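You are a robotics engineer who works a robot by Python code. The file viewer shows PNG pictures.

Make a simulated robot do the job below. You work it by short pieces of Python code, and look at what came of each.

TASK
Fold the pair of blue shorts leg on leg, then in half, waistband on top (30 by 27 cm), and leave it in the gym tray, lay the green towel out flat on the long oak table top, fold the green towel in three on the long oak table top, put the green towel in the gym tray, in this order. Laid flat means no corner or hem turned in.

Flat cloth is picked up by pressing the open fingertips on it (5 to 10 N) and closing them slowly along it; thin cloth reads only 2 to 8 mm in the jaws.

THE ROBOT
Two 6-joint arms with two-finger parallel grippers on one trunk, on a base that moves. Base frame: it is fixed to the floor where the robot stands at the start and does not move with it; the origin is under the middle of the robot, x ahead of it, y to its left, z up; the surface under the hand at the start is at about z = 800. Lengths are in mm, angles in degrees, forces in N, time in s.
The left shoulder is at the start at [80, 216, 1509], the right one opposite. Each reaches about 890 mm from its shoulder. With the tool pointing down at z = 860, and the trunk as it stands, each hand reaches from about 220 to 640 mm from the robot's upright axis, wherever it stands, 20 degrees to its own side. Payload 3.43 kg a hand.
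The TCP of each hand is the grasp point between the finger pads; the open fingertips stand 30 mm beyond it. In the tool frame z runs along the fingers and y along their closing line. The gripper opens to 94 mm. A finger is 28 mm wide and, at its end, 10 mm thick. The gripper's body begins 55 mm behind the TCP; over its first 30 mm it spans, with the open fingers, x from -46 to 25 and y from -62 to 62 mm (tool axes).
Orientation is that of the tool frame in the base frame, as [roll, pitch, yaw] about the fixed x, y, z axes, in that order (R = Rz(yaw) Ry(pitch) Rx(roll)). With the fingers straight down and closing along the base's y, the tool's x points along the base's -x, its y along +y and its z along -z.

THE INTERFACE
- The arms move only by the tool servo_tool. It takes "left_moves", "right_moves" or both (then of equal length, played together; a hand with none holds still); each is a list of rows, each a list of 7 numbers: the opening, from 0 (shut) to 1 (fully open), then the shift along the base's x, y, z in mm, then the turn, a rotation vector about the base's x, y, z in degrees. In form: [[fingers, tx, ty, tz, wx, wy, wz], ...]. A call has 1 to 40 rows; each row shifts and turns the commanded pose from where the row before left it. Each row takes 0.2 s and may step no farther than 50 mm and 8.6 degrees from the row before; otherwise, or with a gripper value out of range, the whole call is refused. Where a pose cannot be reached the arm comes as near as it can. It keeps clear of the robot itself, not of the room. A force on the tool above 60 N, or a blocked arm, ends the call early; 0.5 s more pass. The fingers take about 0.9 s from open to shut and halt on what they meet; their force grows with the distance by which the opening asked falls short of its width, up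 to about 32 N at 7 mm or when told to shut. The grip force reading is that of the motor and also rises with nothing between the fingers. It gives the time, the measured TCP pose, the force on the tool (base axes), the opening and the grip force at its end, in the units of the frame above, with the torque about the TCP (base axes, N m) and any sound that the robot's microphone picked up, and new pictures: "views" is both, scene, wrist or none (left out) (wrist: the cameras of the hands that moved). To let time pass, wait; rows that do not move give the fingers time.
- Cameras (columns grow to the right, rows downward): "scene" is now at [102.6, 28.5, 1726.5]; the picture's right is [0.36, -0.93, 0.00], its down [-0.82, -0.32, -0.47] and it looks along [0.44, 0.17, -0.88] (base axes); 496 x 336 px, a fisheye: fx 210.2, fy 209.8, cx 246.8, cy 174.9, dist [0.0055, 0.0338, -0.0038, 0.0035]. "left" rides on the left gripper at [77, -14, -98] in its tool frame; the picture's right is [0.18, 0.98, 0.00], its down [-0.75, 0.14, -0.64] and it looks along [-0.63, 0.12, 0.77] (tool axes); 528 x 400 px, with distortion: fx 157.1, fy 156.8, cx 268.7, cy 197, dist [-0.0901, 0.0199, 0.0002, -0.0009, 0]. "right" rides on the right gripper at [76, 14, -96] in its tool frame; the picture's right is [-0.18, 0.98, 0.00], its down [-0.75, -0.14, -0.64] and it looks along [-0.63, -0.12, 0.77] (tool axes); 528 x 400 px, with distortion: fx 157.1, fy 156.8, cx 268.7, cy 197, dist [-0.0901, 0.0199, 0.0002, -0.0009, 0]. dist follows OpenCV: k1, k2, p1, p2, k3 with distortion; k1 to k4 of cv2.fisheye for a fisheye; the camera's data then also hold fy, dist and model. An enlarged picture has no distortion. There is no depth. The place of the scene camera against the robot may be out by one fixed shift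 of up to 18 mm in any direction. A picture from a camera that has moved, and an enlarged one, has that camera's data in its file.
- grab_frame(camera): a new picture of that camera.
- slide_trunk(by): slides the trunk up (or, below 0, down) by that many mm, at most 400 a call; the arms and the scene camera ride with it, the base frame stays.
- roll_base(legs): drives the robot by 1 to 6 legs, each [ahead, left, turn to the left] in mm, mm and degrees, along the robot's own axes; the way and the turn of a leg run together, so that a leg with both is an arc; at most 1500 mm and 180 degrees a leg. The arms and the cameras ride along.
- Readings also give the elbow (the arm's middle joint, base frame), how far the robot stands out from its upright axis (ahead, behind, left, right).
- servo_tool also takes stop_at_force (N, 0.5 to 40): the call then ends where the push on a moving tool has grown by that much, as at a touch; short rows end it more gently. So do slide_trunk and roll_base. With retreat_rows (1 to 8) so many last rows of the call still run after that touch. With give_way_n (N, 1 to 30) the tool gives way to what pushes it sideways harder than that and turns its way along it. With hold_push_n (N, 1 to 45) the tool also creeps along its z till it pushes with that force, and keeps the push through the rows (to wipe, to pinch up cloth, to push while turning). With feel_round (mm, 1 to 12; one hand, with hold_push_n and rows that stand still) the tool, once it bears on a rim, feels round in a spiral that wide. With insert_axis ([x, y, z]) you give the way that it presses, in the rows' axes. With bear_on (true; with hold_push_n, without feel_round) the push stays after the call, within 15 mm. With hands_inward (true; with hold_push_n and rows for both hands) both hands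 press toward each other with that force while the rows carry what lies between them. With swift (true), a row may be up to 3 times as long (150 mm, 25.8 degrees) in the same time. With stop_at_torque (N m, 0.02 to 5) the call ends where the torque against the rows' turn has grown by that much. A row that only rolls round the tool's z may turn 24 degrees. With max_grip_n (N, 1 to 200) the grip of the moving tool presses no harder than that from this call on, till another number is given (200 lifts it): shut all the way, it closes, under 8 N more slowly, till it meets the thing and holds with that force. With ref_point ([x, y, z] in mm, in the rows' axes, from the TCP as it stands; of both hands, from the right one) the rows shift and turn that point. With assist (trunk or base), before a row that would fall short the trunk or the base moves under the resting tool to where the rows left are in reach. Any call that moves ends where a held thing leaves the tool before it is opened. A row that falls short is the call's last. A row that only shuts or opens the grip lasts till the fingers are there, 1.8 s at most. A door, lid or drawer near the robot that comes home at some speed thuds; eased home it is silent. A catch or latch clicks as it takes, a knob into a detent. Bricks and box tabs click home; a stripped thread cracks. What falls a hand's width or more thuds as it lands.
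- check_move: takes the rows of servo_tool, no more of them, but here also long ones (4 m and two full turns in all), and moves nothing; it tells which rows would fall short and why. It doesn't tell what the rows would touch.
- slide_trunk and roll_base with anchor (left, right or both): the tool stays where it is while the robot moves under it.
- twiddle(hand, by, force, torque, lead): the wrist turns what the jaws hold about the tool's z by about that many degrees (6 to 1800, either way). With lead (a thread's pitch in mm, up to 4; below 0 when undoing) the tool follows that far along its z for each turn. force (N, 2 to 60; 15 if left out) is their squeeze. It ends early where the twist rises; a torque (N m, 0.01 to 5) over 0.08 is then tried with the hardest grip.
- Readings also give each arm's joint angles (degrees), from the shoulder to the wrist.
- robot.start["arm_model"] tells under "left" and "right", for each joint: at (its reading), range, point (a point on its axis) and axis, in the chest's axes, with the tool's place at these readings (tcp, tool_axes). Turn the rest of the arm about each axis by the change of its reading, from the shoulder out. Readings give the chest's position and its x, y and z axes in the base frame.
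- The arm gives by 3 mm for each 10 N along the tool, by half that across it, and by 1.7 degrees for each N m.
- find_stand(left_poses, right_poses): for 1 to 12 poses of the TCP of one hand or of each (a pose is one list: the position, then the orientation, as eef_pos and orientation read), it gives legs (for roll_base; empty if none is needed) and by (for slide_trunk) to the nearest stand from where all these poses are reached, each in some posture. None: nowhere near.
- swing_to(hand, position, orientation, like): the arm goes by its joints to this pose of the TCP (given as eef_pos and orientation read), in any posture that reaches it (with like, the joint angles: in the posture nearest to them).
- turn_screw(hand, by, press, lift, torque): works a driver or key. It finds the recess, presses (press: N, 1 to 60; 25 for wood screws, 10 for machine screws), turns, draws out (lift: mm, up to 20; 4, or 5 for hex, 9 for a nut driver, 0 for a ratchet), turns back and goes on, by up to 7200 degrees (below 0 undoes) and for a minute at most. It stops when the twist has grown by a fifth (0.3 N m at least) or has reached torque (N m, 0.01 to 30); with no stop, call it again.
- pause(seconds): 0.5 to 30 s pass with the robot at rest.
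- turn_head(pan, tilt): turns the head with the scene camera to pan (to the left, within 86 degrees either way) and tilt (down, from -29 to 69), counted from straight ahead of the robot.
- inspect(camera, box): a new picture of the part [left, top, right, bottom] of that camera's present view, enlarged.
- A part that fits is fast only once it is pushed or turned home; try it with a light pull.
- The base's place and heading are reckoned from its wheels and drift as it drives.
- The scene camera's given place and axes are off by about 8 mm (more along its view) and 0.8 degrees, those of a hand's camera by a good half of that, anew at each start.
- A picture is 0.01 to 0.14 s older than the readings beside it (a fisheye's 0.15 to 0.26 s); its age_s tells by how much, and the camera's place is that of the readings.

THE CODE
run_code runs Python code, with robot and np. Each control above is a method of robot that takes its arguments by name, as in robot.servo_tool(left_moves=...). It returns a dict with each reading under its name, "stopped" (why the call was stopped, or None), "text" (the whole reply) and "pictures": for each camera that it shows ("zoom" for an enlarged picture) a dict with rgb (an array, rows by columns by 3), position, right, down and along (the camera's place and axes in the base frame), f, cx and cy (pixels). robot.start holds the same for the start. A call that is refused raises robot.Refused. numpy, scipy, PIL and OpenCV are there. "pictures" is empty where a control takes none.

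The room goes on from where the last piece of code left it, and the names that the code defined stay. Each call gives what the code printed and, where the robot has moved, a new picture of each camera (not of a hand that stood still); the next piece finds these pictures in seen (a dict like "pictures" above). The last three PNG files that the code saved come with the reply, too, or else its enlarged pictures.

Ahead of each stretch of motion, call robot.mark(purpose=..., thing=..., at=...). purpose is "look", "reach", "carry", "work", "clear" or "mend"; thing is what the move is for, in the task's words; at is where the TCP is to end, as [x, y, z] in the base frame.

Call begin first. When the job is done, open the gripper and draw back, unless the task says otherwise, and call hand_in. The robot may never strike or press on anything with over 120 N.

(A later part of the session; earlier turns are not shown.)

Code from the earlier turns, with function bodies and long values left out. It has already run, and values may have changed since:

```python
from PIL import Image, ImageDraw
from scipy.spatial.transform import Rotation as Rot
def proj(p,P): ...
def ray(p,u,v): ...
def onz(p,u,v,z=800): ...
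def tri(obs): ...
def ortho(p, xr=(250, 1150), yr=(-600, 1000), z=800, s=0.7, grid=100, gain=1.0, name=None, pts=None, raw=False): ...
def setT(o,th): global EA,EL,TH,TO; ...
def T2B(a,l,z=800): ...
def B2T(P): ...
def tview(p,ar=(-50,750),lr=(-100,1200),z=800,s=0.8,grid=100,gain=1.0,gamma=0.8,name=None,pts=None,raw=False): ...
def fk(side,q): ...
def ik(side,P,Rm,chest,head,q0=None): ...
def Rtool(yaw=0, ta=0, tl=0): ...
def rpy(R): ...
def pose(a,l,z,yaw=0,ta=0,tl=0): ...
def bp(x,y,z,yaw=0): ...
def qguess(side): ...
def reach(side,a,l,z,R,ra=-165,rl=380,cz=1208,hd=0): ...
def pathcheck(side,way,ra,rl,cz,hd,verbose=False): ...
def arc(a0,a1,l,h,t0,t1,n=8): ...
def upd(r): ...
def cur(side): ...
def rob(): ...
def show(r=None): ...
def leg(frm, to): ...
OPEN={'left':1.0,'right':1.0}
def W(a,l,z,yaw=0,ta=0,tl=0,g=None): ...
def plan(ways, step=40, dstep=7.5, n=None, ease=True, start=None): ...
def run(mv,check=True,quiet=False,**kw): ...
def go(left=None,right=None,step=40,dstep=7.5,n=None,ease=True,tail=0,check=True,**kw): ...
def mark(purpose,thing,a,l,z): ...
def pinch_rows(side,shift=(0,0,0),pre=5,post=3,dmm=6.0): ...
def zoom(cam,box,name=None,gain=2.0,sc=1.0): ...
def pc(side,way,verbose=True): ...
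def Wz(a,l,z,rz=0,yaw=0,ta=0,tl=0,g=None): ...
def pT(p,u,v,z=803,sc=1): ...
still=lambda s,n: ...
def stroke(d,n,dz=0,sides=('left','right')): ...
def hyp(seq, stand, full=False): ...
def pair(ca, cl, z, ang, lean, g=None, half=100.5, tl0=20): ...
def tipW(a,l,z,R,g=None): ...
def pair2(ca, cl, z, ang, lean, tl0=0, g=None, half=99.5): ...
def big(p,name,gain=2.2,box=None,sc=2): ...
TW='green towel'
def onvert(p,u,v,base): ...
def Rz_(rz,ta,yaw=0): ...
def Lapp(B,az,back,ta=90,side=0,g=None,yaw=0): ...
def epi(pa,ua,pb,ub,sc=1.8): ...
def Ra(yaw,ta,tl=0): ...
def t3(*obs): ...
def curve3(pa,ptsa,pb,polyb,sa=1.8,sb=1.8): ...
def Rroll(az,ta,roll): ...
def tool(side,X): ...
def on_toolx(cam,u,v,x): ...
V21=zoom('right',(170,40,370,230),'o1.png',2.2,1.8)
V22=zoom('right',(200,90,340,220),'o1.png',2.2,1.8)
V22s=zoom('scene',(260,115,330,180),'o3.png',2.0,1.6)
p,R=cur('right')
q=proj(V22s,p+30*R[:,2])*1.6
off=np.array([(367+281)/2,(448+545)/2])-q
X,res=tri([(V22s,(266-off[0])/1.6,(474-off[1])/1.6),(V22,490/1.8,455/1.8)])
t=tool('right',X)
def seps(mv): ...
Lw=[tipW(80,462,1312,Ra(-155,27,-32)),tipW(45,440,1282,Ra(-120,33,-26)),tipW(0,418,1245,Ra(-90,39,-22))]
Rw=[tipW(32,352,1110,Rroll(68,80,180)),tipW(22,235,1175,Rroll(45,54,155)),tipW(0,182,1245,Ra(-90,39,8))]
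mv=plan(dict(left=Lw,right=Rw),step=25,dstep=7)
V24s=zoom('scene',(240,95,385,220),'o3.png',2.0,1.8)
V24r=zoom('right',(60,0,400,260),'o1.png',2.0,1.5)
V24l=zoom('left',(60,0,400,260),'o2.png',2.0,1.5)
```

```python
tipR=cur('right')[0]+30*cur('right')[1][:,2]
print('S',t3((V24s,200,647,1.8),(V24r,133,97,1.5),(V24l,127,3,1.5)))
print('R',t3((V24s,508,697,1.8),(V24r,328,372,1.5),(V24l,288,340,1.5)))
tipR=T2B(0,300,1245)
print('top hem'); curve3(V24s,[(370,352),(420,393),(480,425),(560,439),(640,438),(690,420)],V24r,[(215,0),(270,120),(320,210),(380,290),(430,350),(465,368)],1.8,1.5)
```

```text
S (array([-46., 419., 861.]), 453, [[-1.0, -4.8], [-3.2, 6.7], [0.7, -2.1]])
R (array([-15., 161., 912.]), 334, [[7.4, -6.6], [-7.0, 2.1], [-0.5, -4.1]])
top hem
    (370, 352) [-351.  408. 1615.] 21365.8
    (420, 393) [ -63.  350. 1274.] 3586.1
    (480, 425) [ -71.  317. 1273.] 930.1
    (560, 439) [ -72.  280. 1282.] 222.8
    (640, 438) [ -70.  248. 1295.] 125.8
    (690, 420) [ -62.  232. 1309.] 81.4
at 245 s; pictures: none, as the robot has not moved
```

```python
def two(a,z,ta,sep=247,cl=330,tlL=-22,tlR=8,g=None):
    return tipW(a,cl+sep/2,z,Ra(-90,ta,tlL),g),tipW(a,cl-sep/2,z,Ra(-90,ta,tlR),g)
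mark('carry',TW,465,330,852)
s=[two(-62,1225,40)]
pc('left',[x[0] for x in s]);pc('right',[x[1] for x in s])
r=go(left=[x[0] for x in s],right=[x[1] for x in s],step=22,quiet=True)
r=robot.slide_trunk(by=-235); show(r)
s=[two(15,925,22,tlL=-18,tlR=6),two(70,862,2,tlL=-15,tlR=4)]
pc('left',[x[0] for x in s]);pc('right',[x[1] for x in s])
r=go(left=[x[0] for x in s],right=[x[1] for x in s],step=22)
V25s=zoom('scene',(215,95,385,250),'o3.png',2.0,1.8)
```

```text
left [ -81.  464. 1246.] err 0 [ -15.    4.  142.   10. -100.  -69.] elbow [-413.  590. 1149.] cam [-132.  569. 1288.]
    right [ -81.  203. 1248.] err 0 [  -1.    5.  144.    7. -109.   95.] elbow [-408.  175. 1150.] cam [-148.  266. 1332.]
stopped: None | t 251.1
  left T [ -81.1  464.2 1011.9] z [ 0.62 -0.34 -0.7 ] y [0.77 0.13 0.62] F [-0.4, 1.2, 0.3] w 6.8 g 21.4 q [ -15.    4.  142.   10. -101.  -69.]
  right T [ -81.7  202.1 1013.8] z [ 0.64  0.13 -0.76] y [ 0.77 -0.05  0.64] F [-0.2, 3.4, 1.0] w 6.6 g 25.9 q [  -1.    5.  144.    7. -109.   96.]
  robot T [-5.521e+02  3.902e+02 -3.000e-01] chest 1273.5
    left [  4. 463. 951.] err 0 [ -11.   19.  114.   13. -107.  -72.] elbow [-324.  575.  942.] cam [ -28.  565. 1014.]
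    left [ 69. 461. 891.] err 0 [  -9.   34.   79.   15. -108.  -75.] elbow [-240.  566.  996.] cam [ 66. 561. 966.]
    right [  4. 203. 953.] err 0 [  -2.   19.  117.    6. -113.   95.] elbow [-323.  177.  942.] cam [ -34.  270. 1051.]
    right [ 69. 204. 892.] err 0 [  -2.   34.   81.    4. -113.   93.] elbow [-241.  181.  994.] cam [ 65. 274. 995.]
stopped: None | t 254.1
  left T [ 68.8 460.7 889.9] z [ 0.04 -0.26 -0.96] y [1.   0.   0.04] F [-1.5, 0.6, 2.1] w 6.8 g 20.9 q [  -9.   34.   79.   15. -108.  -75.]
  right T [ 68.8 204.5 890.5] z [ 0.04  0.07 -1.  ] y [1.   0.   0.04] F [-0.8, 1.5, 0.7] w 6.6 g 26.5 q [  -2.   34.   81.    4. -113.   93.]
  robot T [-5.522e+02  3.902e+02 -3.000e-01] chest 1273.4
at 254 s; pictures: scene, right, left, o3.png
```

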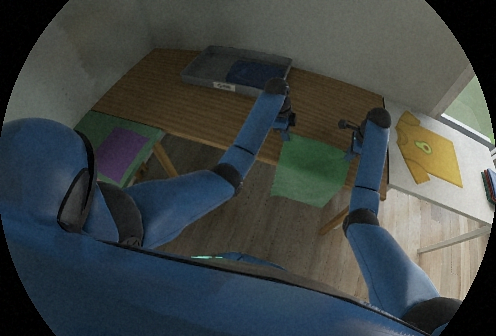

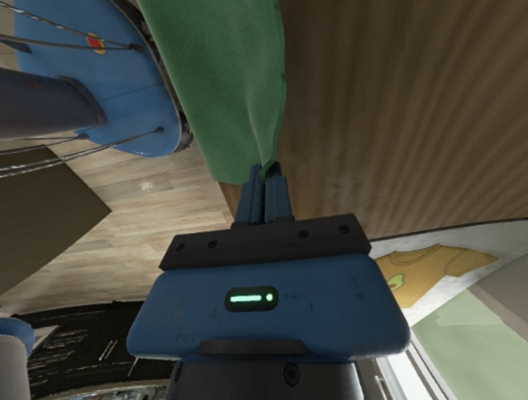

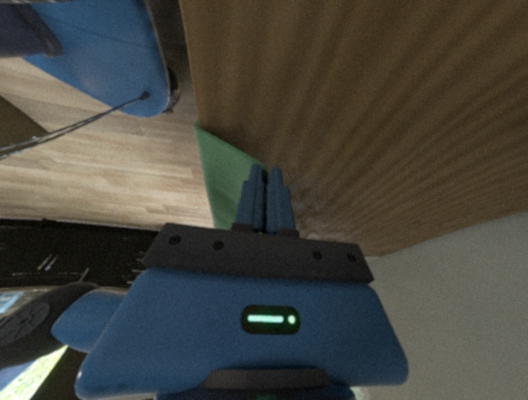

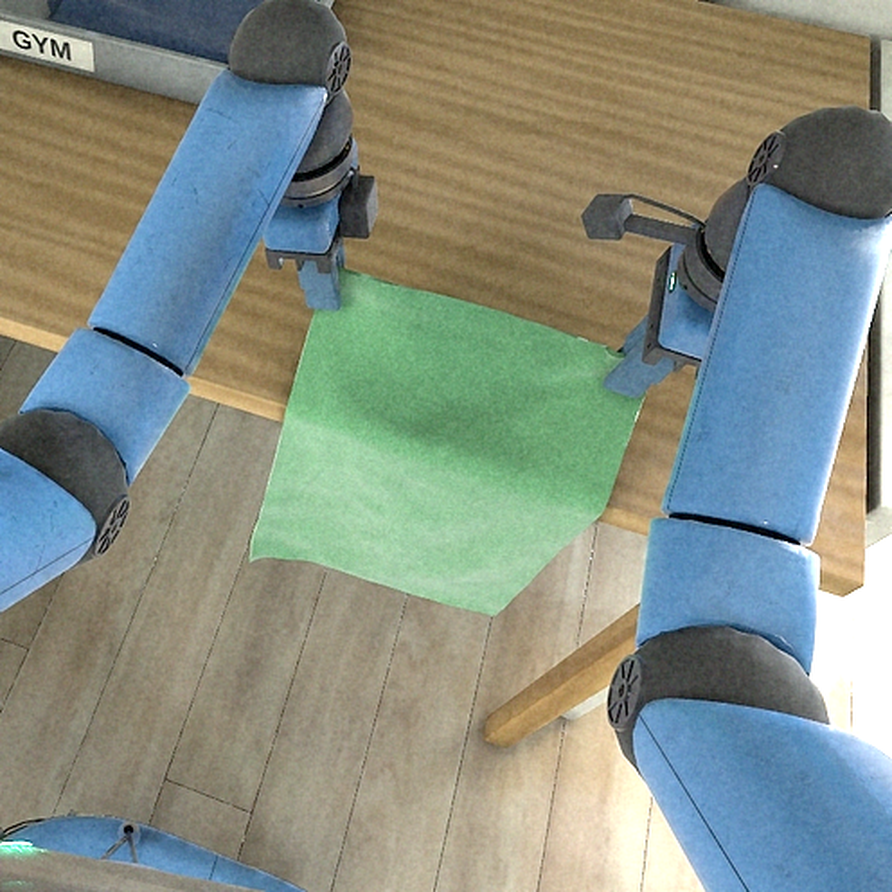

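```python
print('table corner',pT(V24r,360,457,800,1.5),pT(V24r,598,341,800,1.5))
r=robot.roll_base(legs=[leg(rob(),(-178,392,0))]); show(r)
V26s=zoom('scene',(215,110,400,300),'o3.png',2.0,1.8)
tview([robot.grab_frame(camera='scene')['pictures']['scene'],V26s],lr=(-30,650),ar=(-50,600),s=1.2,z=805,gain=2,grid=50,name='o2.png')
```

```text
table corner [ -1.6 -12.  800. ] [676.  -32.4 800. ]
stopped: None | t 259.9
  left T [436.9 462.3 889.4] z [ 0.04 -0.26 -0.96] y [1.   0.   0.04] F [-0.4, -0.3, 1.0] w 6.6 g 21.5 q [  -9.   34.   79.   15. -108.  -75.]
  right T [436.9 206.1 890.6] z [ 0.04  0.07 -1.  ] y [1.   0.   0.04] F [1.7, 0.7, 1.0] w 6.6 g 25.5 q [  -2.   34.   81.    4. -113.   93.]
  robot T [-187.4  392.6   -0.4] chest 1273.4
at 261 s; pictures: scene, right, left, o3.png, o2.png
```

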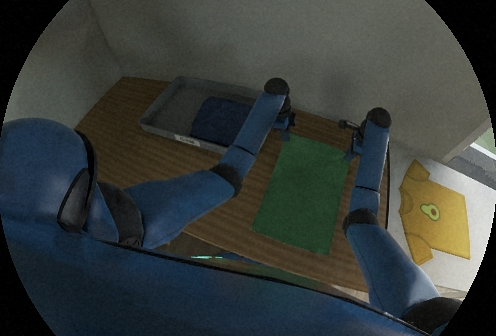

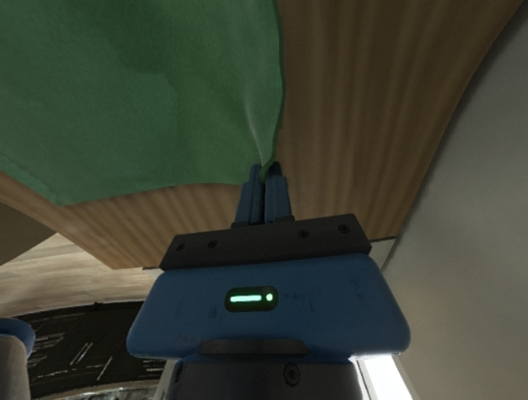

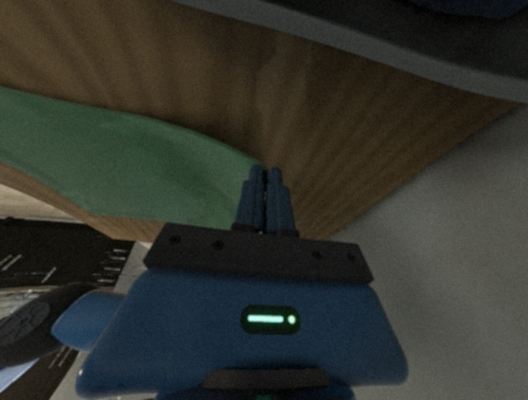

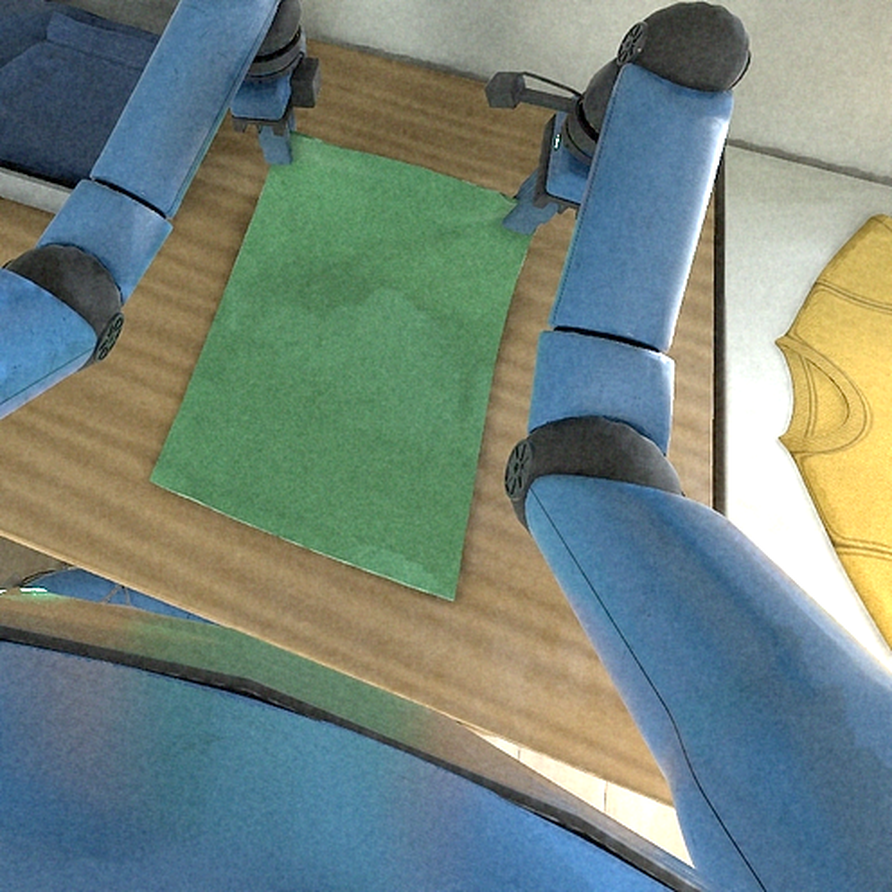

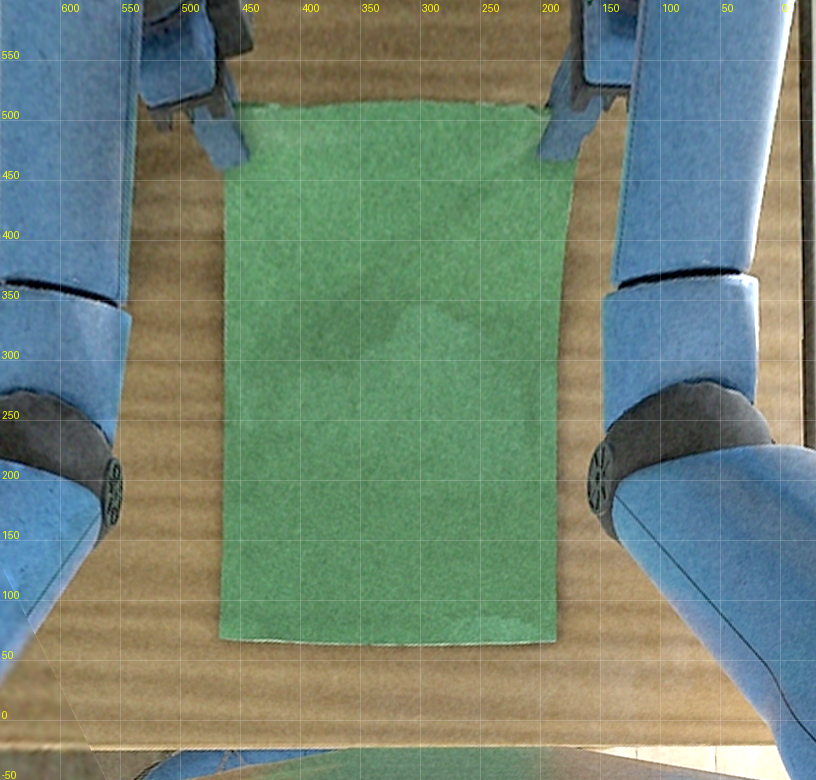

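```python
s1=two(464,820,-6,cl=331.5,tlL=-13,tlR=4)
s2=two(476,828,-2,cl=331.5,tlL=-13,tlR=4,g=.62)
s3=two(492,870,8,cl=331.5,tlL=-10,tlR=4,g=.62)
pc('left',[s1[0],s2[0],s3[0]]);pc('right',[s1[1],s2[1],s3[1]])
r=go(left=[s1[0]],right=[s1[1]],step=16)
mark('clear',TW,490,330,900)
mv=plan(dict(left=[s2[0]],right=[s2[1]]),n=4,ease=False)
for k in mv:
    for i,g in enumerate((.35,.62,.62,.62)): mv[k][i][0]=g
OPEN.update(left=.62,right=.62)
m2=plan(dict(left=[s3[0]],right=[s3[1]]),n=4,start=dict(left=s2[0][:2],right=s2[1][:2]))
for k in mv: mv[k]+=m2[k]
r=run(mv)
V27s=zoom('scene',(215,110,400,300),'o3.png',2.0,1.8)
tview([robot.grab_frame(camera='scene')['pictures']['scene'],V27s],lr=(-30,650),ar=(-50,600),s=1.2,z=805,gain=2,grid=50,name='o2.png')
```

```text
left [467. 462. 849.] err 0 [  -9.   45.   52.   14. -101.  -78.] elbow [ 173.  561. 1045.] cam [476. 559. 927.]
    left [477. 462. 857.] err 0 [ -9.  44.  55.  13. -99. -78.] elbow [ 169.  561. 1040.] cam [480. 559. 935.]
    left [488. 460. 899.] err 0 [ -11.   41.   69.    8. -100.  -77.] elbow [ 154.  556. 1025.] cam [475. 553. 981.]
    right [467. 206. 850.] err 0 [  -2.   44.   55.    4. -105.   92.] elbow [ 169.  183. 1039.] cam [478. 276. 952.]
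    right [477. 206. 858.] err 0 [  -2.   43.   58.    4. -103.   92.] elbow [ 166.  183. 1035.] cam [481. 276. 961.]
    right [488. 206. 900.] err 0 [  -2.   40.   72.    4. -104.   93.] elbow [ 151.  183. 1019.] cam [ 474.  276. 1002.]
stopped: None | t 265.4
  left T [466.4 462.1 850.1] z [-0.1  -0.22 -0.97] y [ 0.99 -0.01 -0.1 ] F [-1.6, 1.2, -0.2] w 6.6 g 20.4 q [  -9.   44.   54.   14. -102.  -78.]
  right T [466.5 205.8 850.7] z [-0.1   0.07 -0.99] y [ 0.99  0.   -0.1 ] F [0.0, -0.1, 2.7] w 6.6 g 26.0 q [  -2.   43.   57.    4. -106.   93.]
  robot T [-187.8  392.6   -0.4] chest 1273.4
stopped: None | t 267.8
  left T [487.7 460.  898.7] z [ 0.14 -0.17 -0.98] y [0.99 0.01 0.14] F [0.2, 0.0, 0.2] w 58.1 g 0.0 q [ -11.   41.   70.    8. -100.  -77.]
  right T [487.6 206.3 899.4] z [ 0.13  0.07 -0.99] y [ 0.99 -0.01  0.13] F [0.4, 0.5, 0.5] w 58.5 g 0.1 q [  -2.   40.   72.    4. -104.   93.]
  robot T [-187.8  392.6   -0.4] chest 1273.4
at 268 s; pictures: scene, right, left, o3.png, o2.png
```

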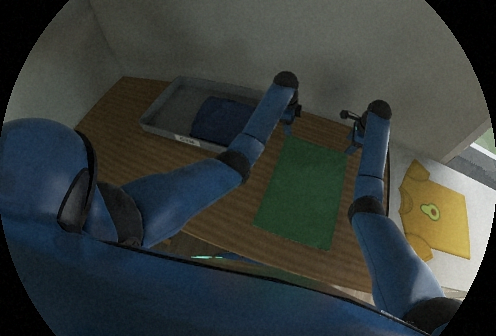

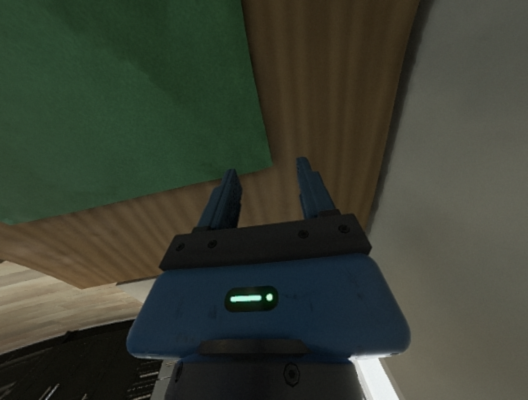

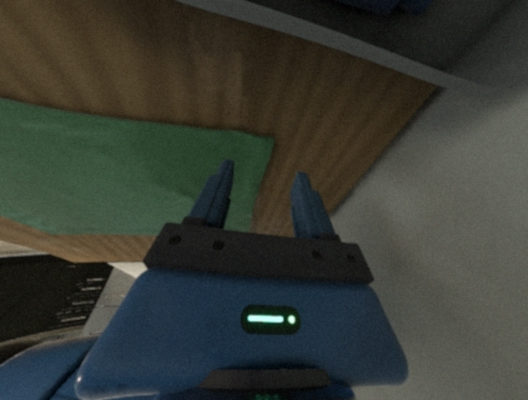

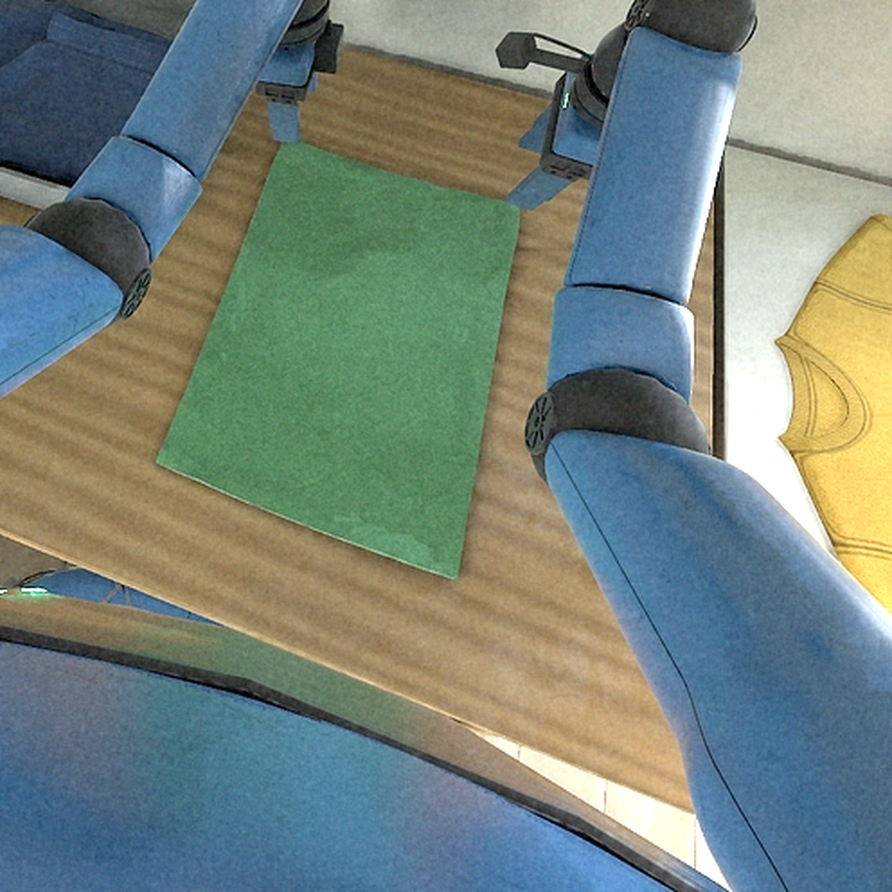

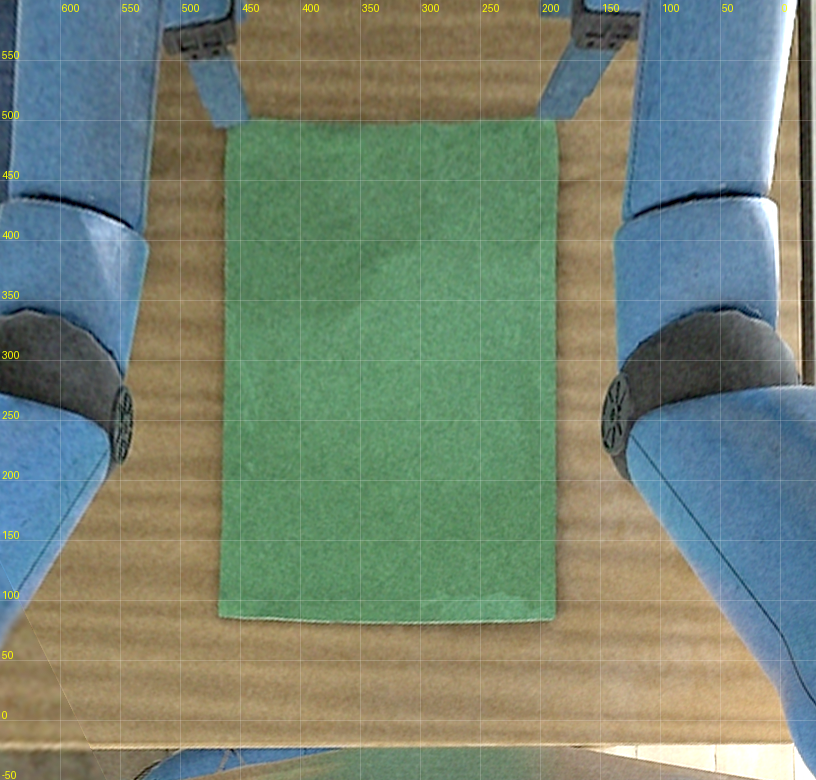

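```python
r=robot.pause(seconds=2); upd(r)
F={c:robot.grab_frame(camera=c)['pictures'][c] for c in('scene','left','right')}
zl=zoom('left',(150,90,330,240),'o1.png',2.6,1.5)
tview([F['left'],zl],lr=(150,520),ar=(60,560),s=1.7,z=805,gain=2.6,grid=50,name='o2.png')
tview([F['right']],lr=(150,520),ar=(60,560),s=1.7,z=805,gain=2.2,grid=50,name='o3.png')
```

```text
at 270 s; pictures: scene, o1.png, o2.png, o3.png
```

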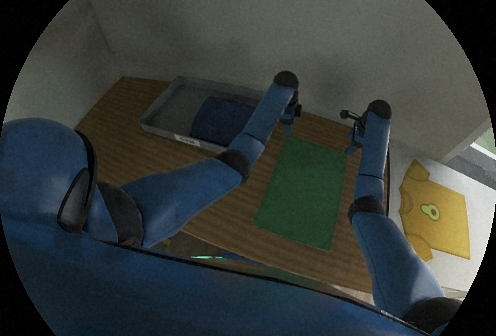

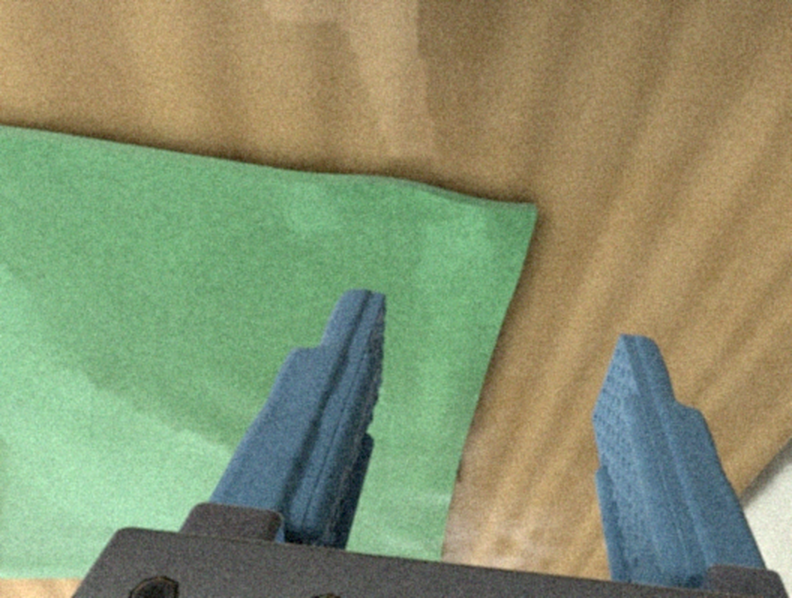

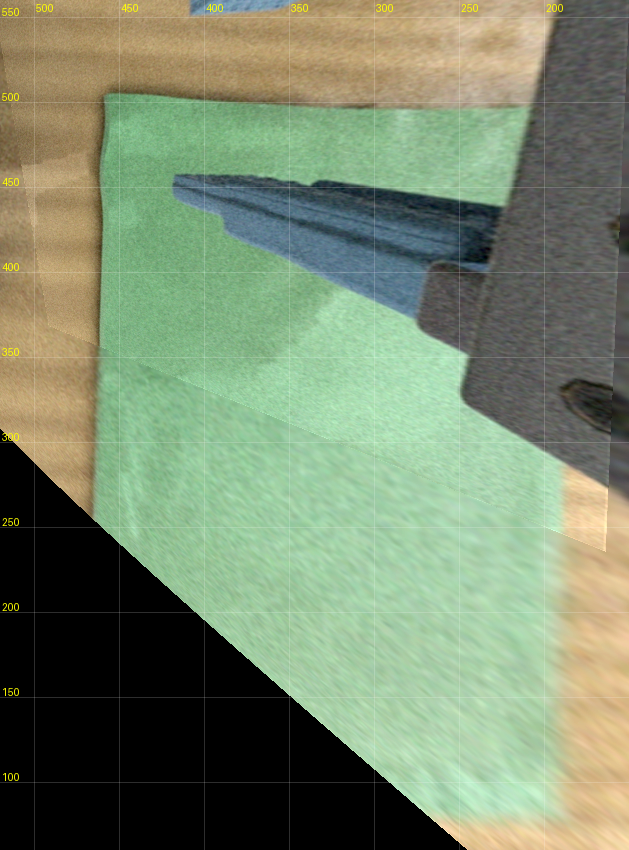

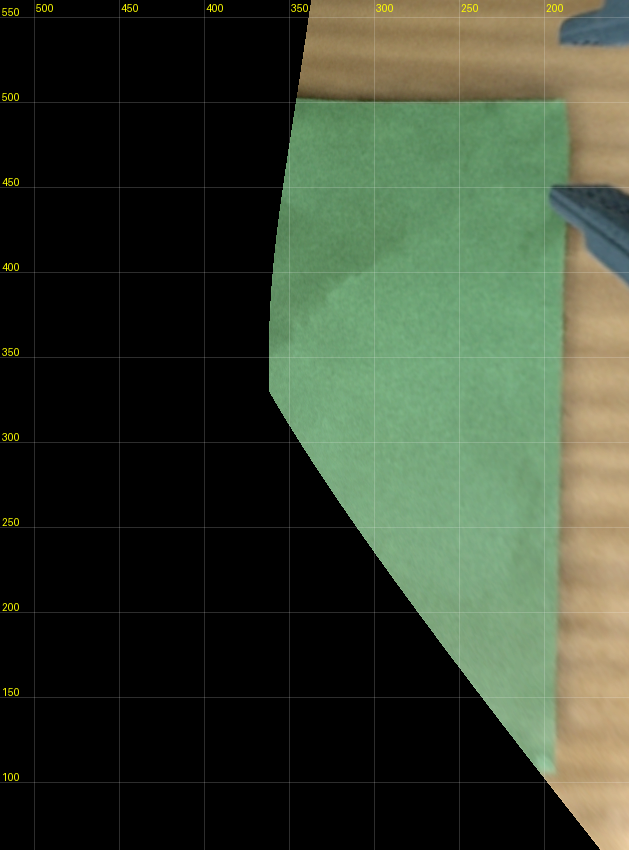

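```python
def hem(a,z,ta=0,g=None,lL=440,lR=209,dL=0):
    return tipW(a+dL,lL,z,Ra(-90,ta,0),g),tipW(a,lR,z,Ra(-90,ta,0),g)
mark('reach',TW,469,325,835)
s=[hem(472,835,0,.6,dL=2),hem(469,811,0,.6,dL=2)]
r=go(left=[x[0] for x in s],right=[x[1] for x in s],step=20,quiet=True)
mv=dict(left_moves=pinch_rows('left',(-26,0,0),pre=5),right_moves=pinch_rows('right',(-26,0,0),pre=5))
r=run(mv,check=False,hold_push_n=7,max_grip_n=16)
zoom('right',(170,60,360,220),'o1.png',2.4,1.4); zoom('left',(170,80,360,240),'o2.png',2.8,1.4)
```

```text
stopped: None | t 275.7
  left T [446.  439.4 833.4] z [ 0.  0. -1.] y [1. 0. 0.] F [2.3, 1.3, 8.1] w 5.5 g 17.1 q [ -16.   39.   62.   -0. -101.  -73.]
  right T [443.5 209.3 834. ] z [ 0.01 -0.   -1.  ] y [1.   0.01 0.01] F [2.1, 1.1, 8.1] w 12.1 g 15.9 q [  -4.   34.   70.   -0. -104.   93.]
  robot T [-187.7  392.7   -0.4] chest 1273.4
at 276 s; pictures: scene, right, left, o1.png, o2.png
```

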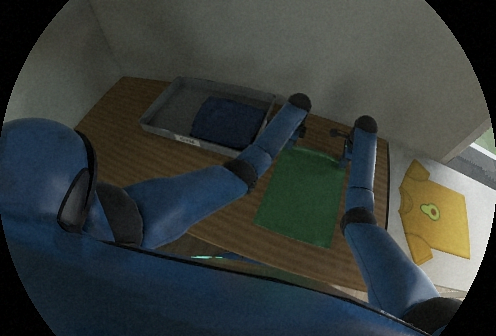

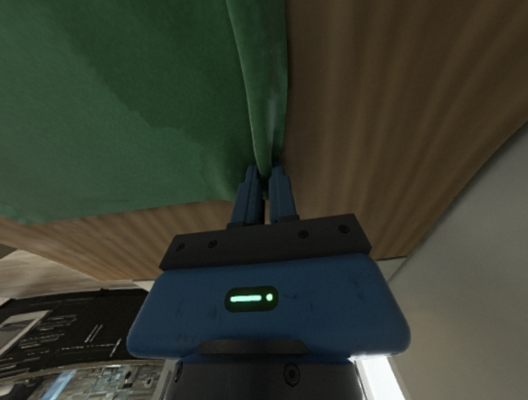

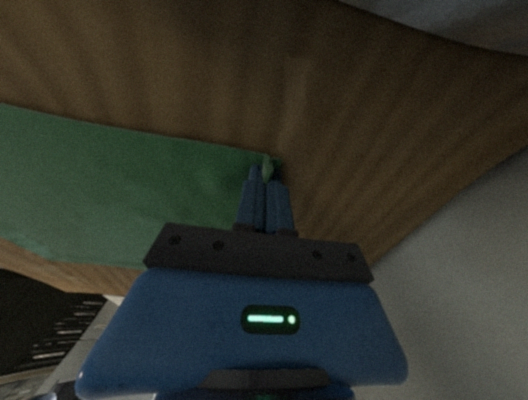

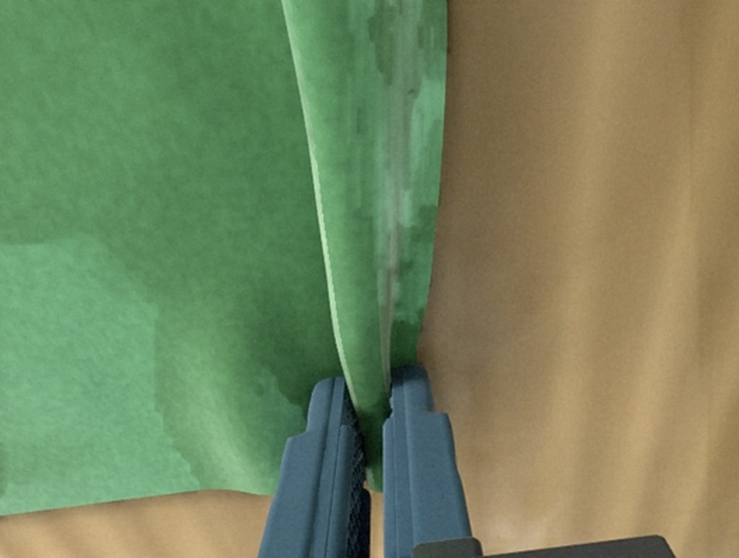

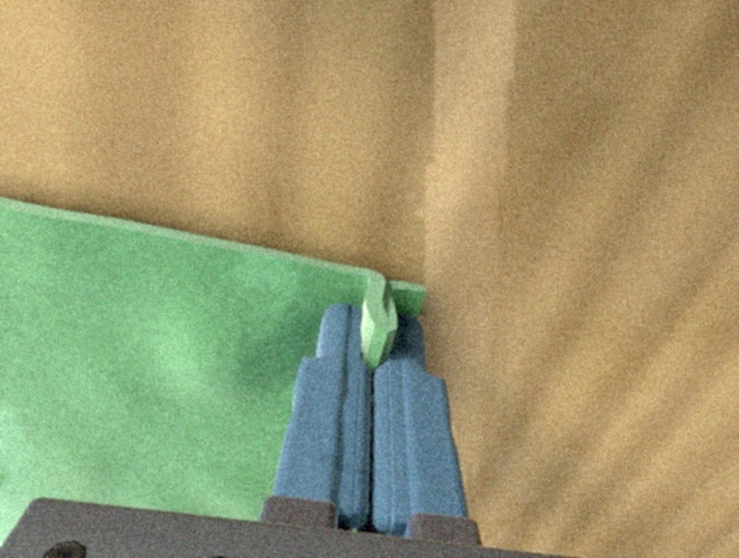

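```python
mark('work',TW,290,325,853)
s=[hem(430,842,8,dL=2),hem(378,862,24,dL=2),hem(335,850,36,dL=2),hem(310,831,42,dL=2)]
pc('left',[x[0] for x in s]);pc('right',[x[1] for x in s])
r=go(left=[x[0] for x in s],right=[x[1] for x in s],step=17,dstep=6)
zoom('right',(100,0,460,260),'o1.png',2.4,1.4); zoom('left',(100,60,460,260),'o2.png',2.8,1.4)
p=zoom('scene',(235,120,375,265),'o3.png',2.0,1.7)
```

```text
left [428. 440. 872.] err 0 [ -18.   32.   80.   -3. -105.  -73.] elbow [107. 537. 987.] cam [414. 517. 969.]
    left [368. 440. 889.] err 0 [ -23.   16.  106.   -9. -100.  -70.] elbow [ 20. 553. 937.] cam [328. 517. 979.]
    left [319. 440. 874.] err 0 [-28.   3. 117. -16. -88. -65.] elbow [-59. 581. 914.] cam [262. 517. 954.]
    left [292. 440. 853.] err 0 [-32.  -5. 119. -22. -78. -60.] elbow [-102.  605.  909.] cam [226. 517. 926.]
    right [426. 209. 872.] err 0 [  -4.   28.   87.   -1. -107.   93.] elbow [ 95. 190. 972.] cam [412. 286. 969.]
    right [366. 209. 889.] err 0 [  -5.   12.  113.   -2. -101.   94.] elbow [  1. 186. 927.] cam [326. 286. 979.]
    right [317. 209. 874.] err 0 [ -6.  -3. 124.  -4. -85.  95.] elbow [-93. 178. 910.] cam [260. 286. 954.]
    right [290. 209. 853.] err 0 [ -7. -12. 126.  -5. -72.  97.] elbow [-150.  171.  912.] cam [224. 286. 926.]
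stopped: None | t 279.0
  left T [290.8 440.4 849.2] z [ 0.67 -0.   -0.75] y [ 0.75 -0.    0.67] F [0.8, 0.6, 1.9] w 5.5 g 16.6 q [-32.  -6. 119. -22. -77. -60.]
  right T [289.2 208.4 850. ] z [ 0.66  0.   -0.75] y [0.75 0.   0.66] F [0.2, 2.7, 2.5] w 11.0 g 14.7 q [ -8. -13. 126.  -5. -72.  97.]
  robot T [-187.8  392.6   -0.4] chest 1273.4
at 279 s; pictures: scene, right, left, o1.png, o2.png, o3.png
```

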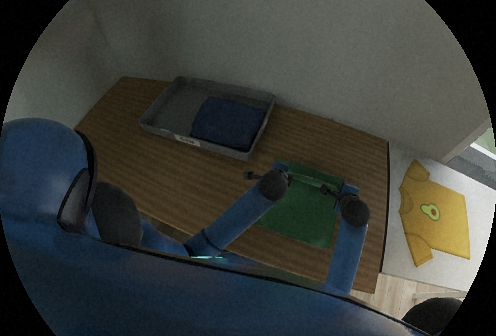

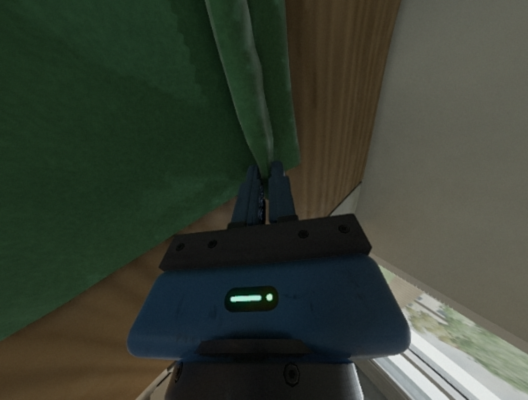

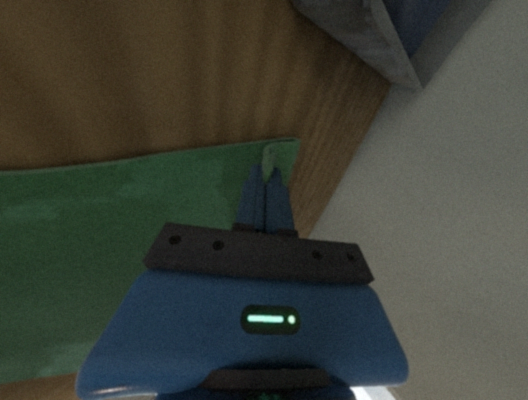

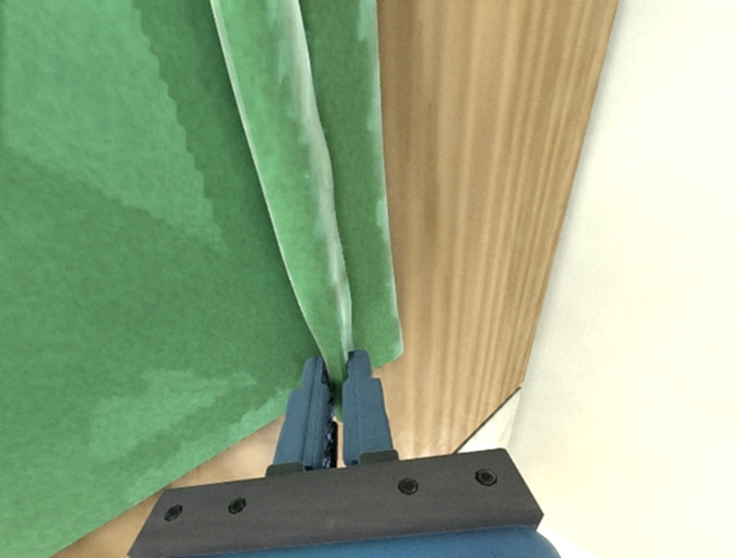

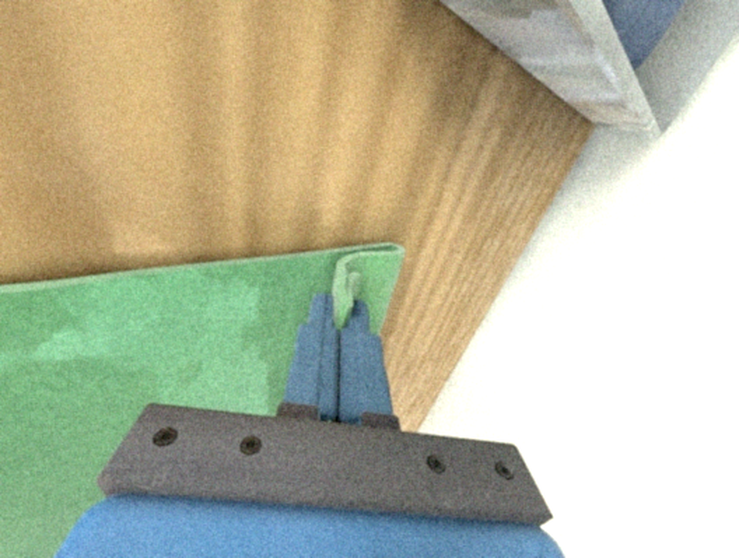

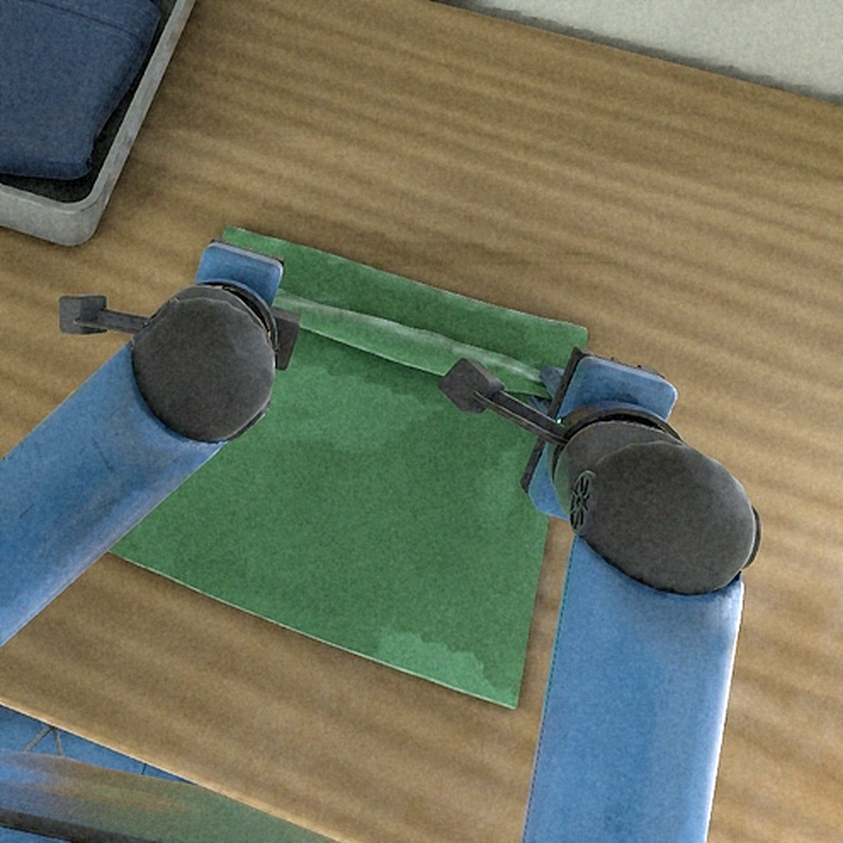

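```python
import inspect as _i
print(rob(), cur('left'), cur('right'))
```

```text
(np.float64(-187.8355560931897), np.float64(392.63078568441654), -0.3999999999999986) (array([775.4,  97.9, 849.2]), array([[ 0.25544537,  0.72044647,  0.64475154],
       [ 0.96682192, -0.1915534 , -0.16900496],
       [ 0.00174533,  0.66653146, -0.74547486]])) (array([ 715.4, -126.2,  850. ]), array([[ 0.24868989,  0.72430464,  0.64306775],
       [ 0.96858316, -0.18596982, -0.16511173],
       [ 0.        ,  0.66392621, -0.74779809]]))
at 279 s; pictures: none, as the robot has not moved
```

```python
ps=robot.grab_frame(camera='scene')['pictures']['scene']
pl=robot.grab_frame(camera='left')['pictures']['left']
pr=robot.grab_frame(camera='right')['pictures']['right']
I1=tview(ps,ar=(50,480),lr=(120,540),z=808,s=1.6,grid=50)
I2=tview(pl,ar=(50,480),lr=(120,540),z=808,s=1.6,grid=50)
I3=tview(pr,ar=(50,480),lr=(120,540),z=808,s=1.6,grid=50)
Wd=I1.size[0]; I=Image.new('RGB',(Wd*3,I1.size[1]))
for i,x in enumerate((I1,I2,I3)): I.paste(x,(i*Wd,0))
I.save('a.png')
Image.fromarray(np.hstack([pl['rgb'],pr['rgb']])).resize((2112,800),Image.BICUBIC).save('b.png')
zoom('scene',[190,60,400,200],'c.png')
```

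```text
at 279 s; pictures: c.png
```

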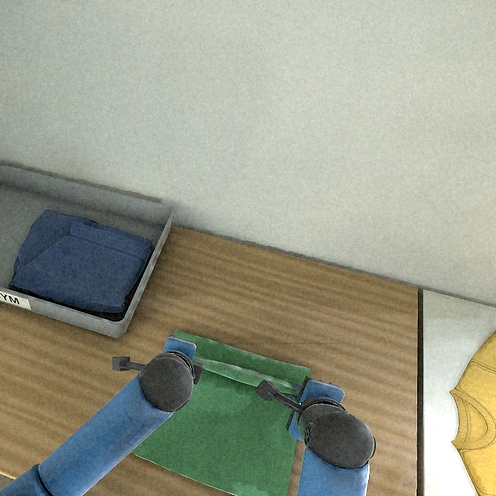

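View a.png

```text
The path a.png is not an absolute path, it should start with `/`. Maybe you meant /a.png?
```

```python
I.save('a2.png')
Image.fromarray(np.hstack([pl['rgb'],pr['rgb']])).resize((2112,800),Image.BICUBIC).save('b2.png')
```

```text
at 279 s; pictures: none, as the robot has not moved
```

View /workdir/runs/start0/a2.png

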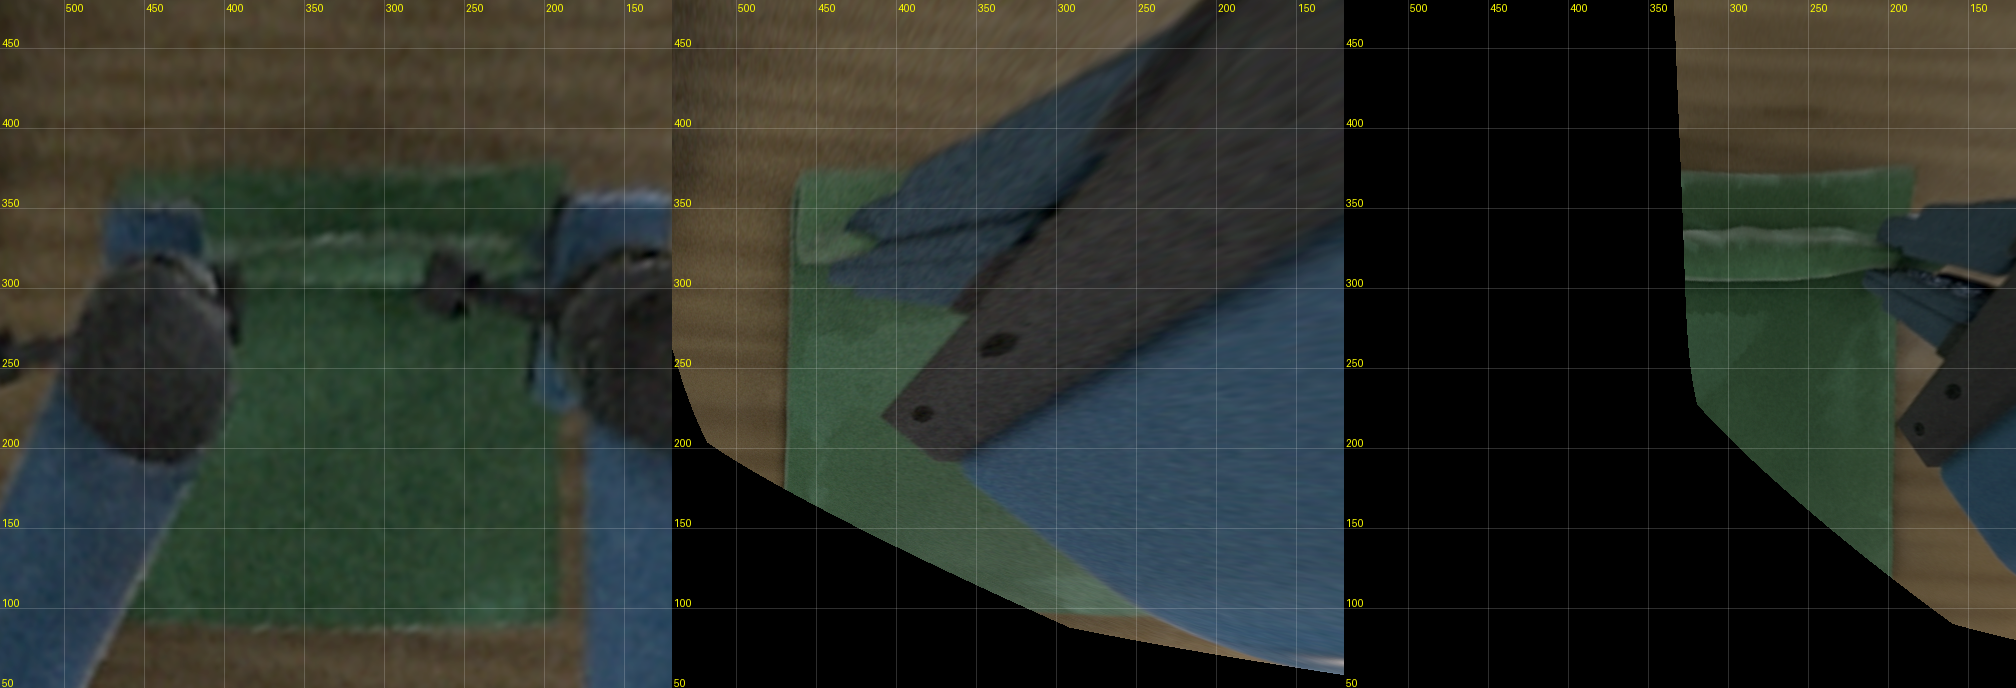

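View /workdir/runs/start0/b2.png

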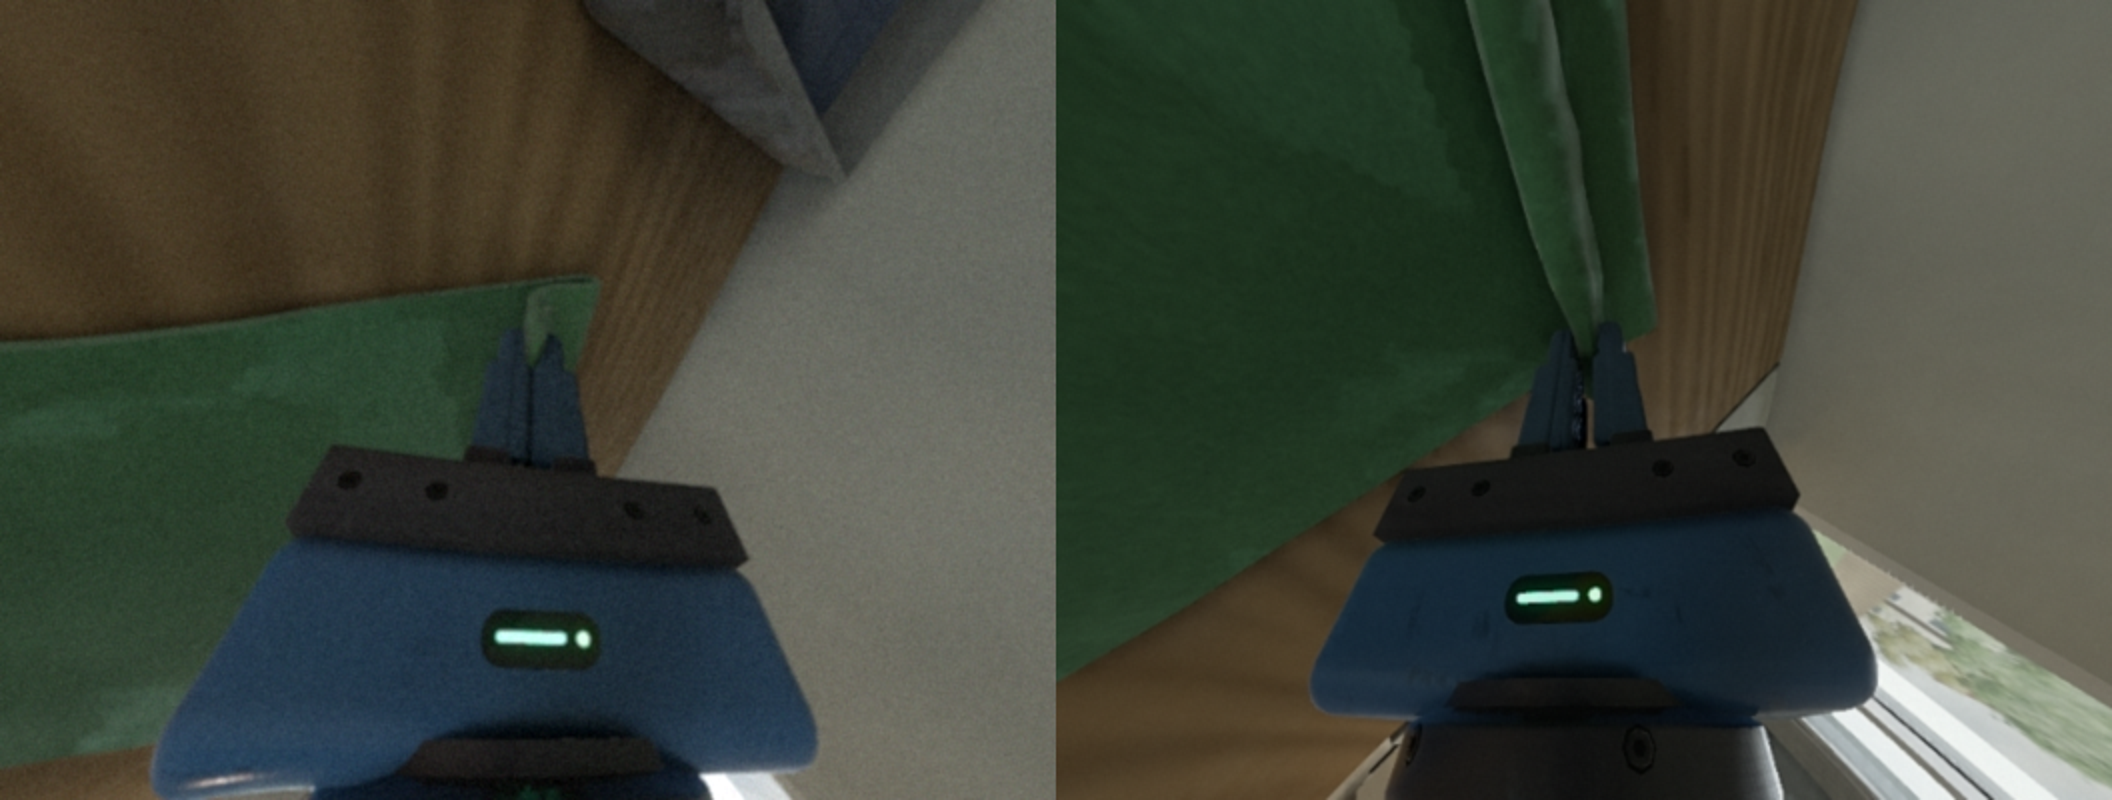

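```python
mark('clear',TW,205,325,870)
seq=[hem(309,830,38,0.25,dL=2),hem(304,829,31,0.42,dL=2),hem(285,824,18,0.55,dL=1),hem(232,823,16,0.55),hem(195,845,24,0.6)]
L=[s[0] for s in seq]; R_=[s[1] for s in seq]
mv=plan({'left':L,'right':R_},step=14,dstep=4)
print(len(mv['left_moves']))
print(robot.check_move(**mv)['text'])
```

```text
16
every row is in reach
at 279 s; pictures: scene
```

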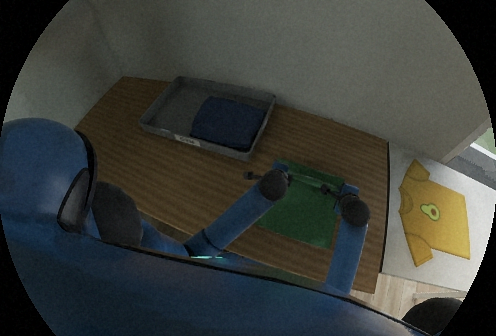

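```python
r=run(mv,views='both')
P=r['pictures']
def trio(P,name='o1.png',ar=(50,480),lr=(120,540),z=810,s=1.2,gain=1.5):
    Is=[tview(P[k],ar=ar,lr=lr,z=z,s=s,grid=50,gain=gain) for k in ('scene','left','right') if k in P]
    Wd=Is[0].size[0]; I=Image.new('RGB',(Wd*len(Is),Is[0].size[1]))
    for i,x in enumerate(Is): I.paste(x,(i*Wd,0))
    I.save(name)
trio(P)
```

```text
stopped: None | t 283.0
  left T [183.1 440.2 872.2] z [ 0.41 -0.   -0.91] y [0.91 0.   0.41] F [0.3, 2.0, -1.1] w 57.4 g 0.1 q [ -39.   -9.  133.  -16. -105.  -57.]
  right T [183.3 209.3 871.9] z [ 0.41 -0.   -0.91] y [ 0.91 -0.01  0.41] F [0.3, 1.4, 0.8] w 55.0 g 0.0 q [-10. -18. 141.  -4. -99.  98.]
  robot T [-187.7  392.7   -0.4] chest 1273.4
at 283 s; pictures: scene, right, left, o1.png
```

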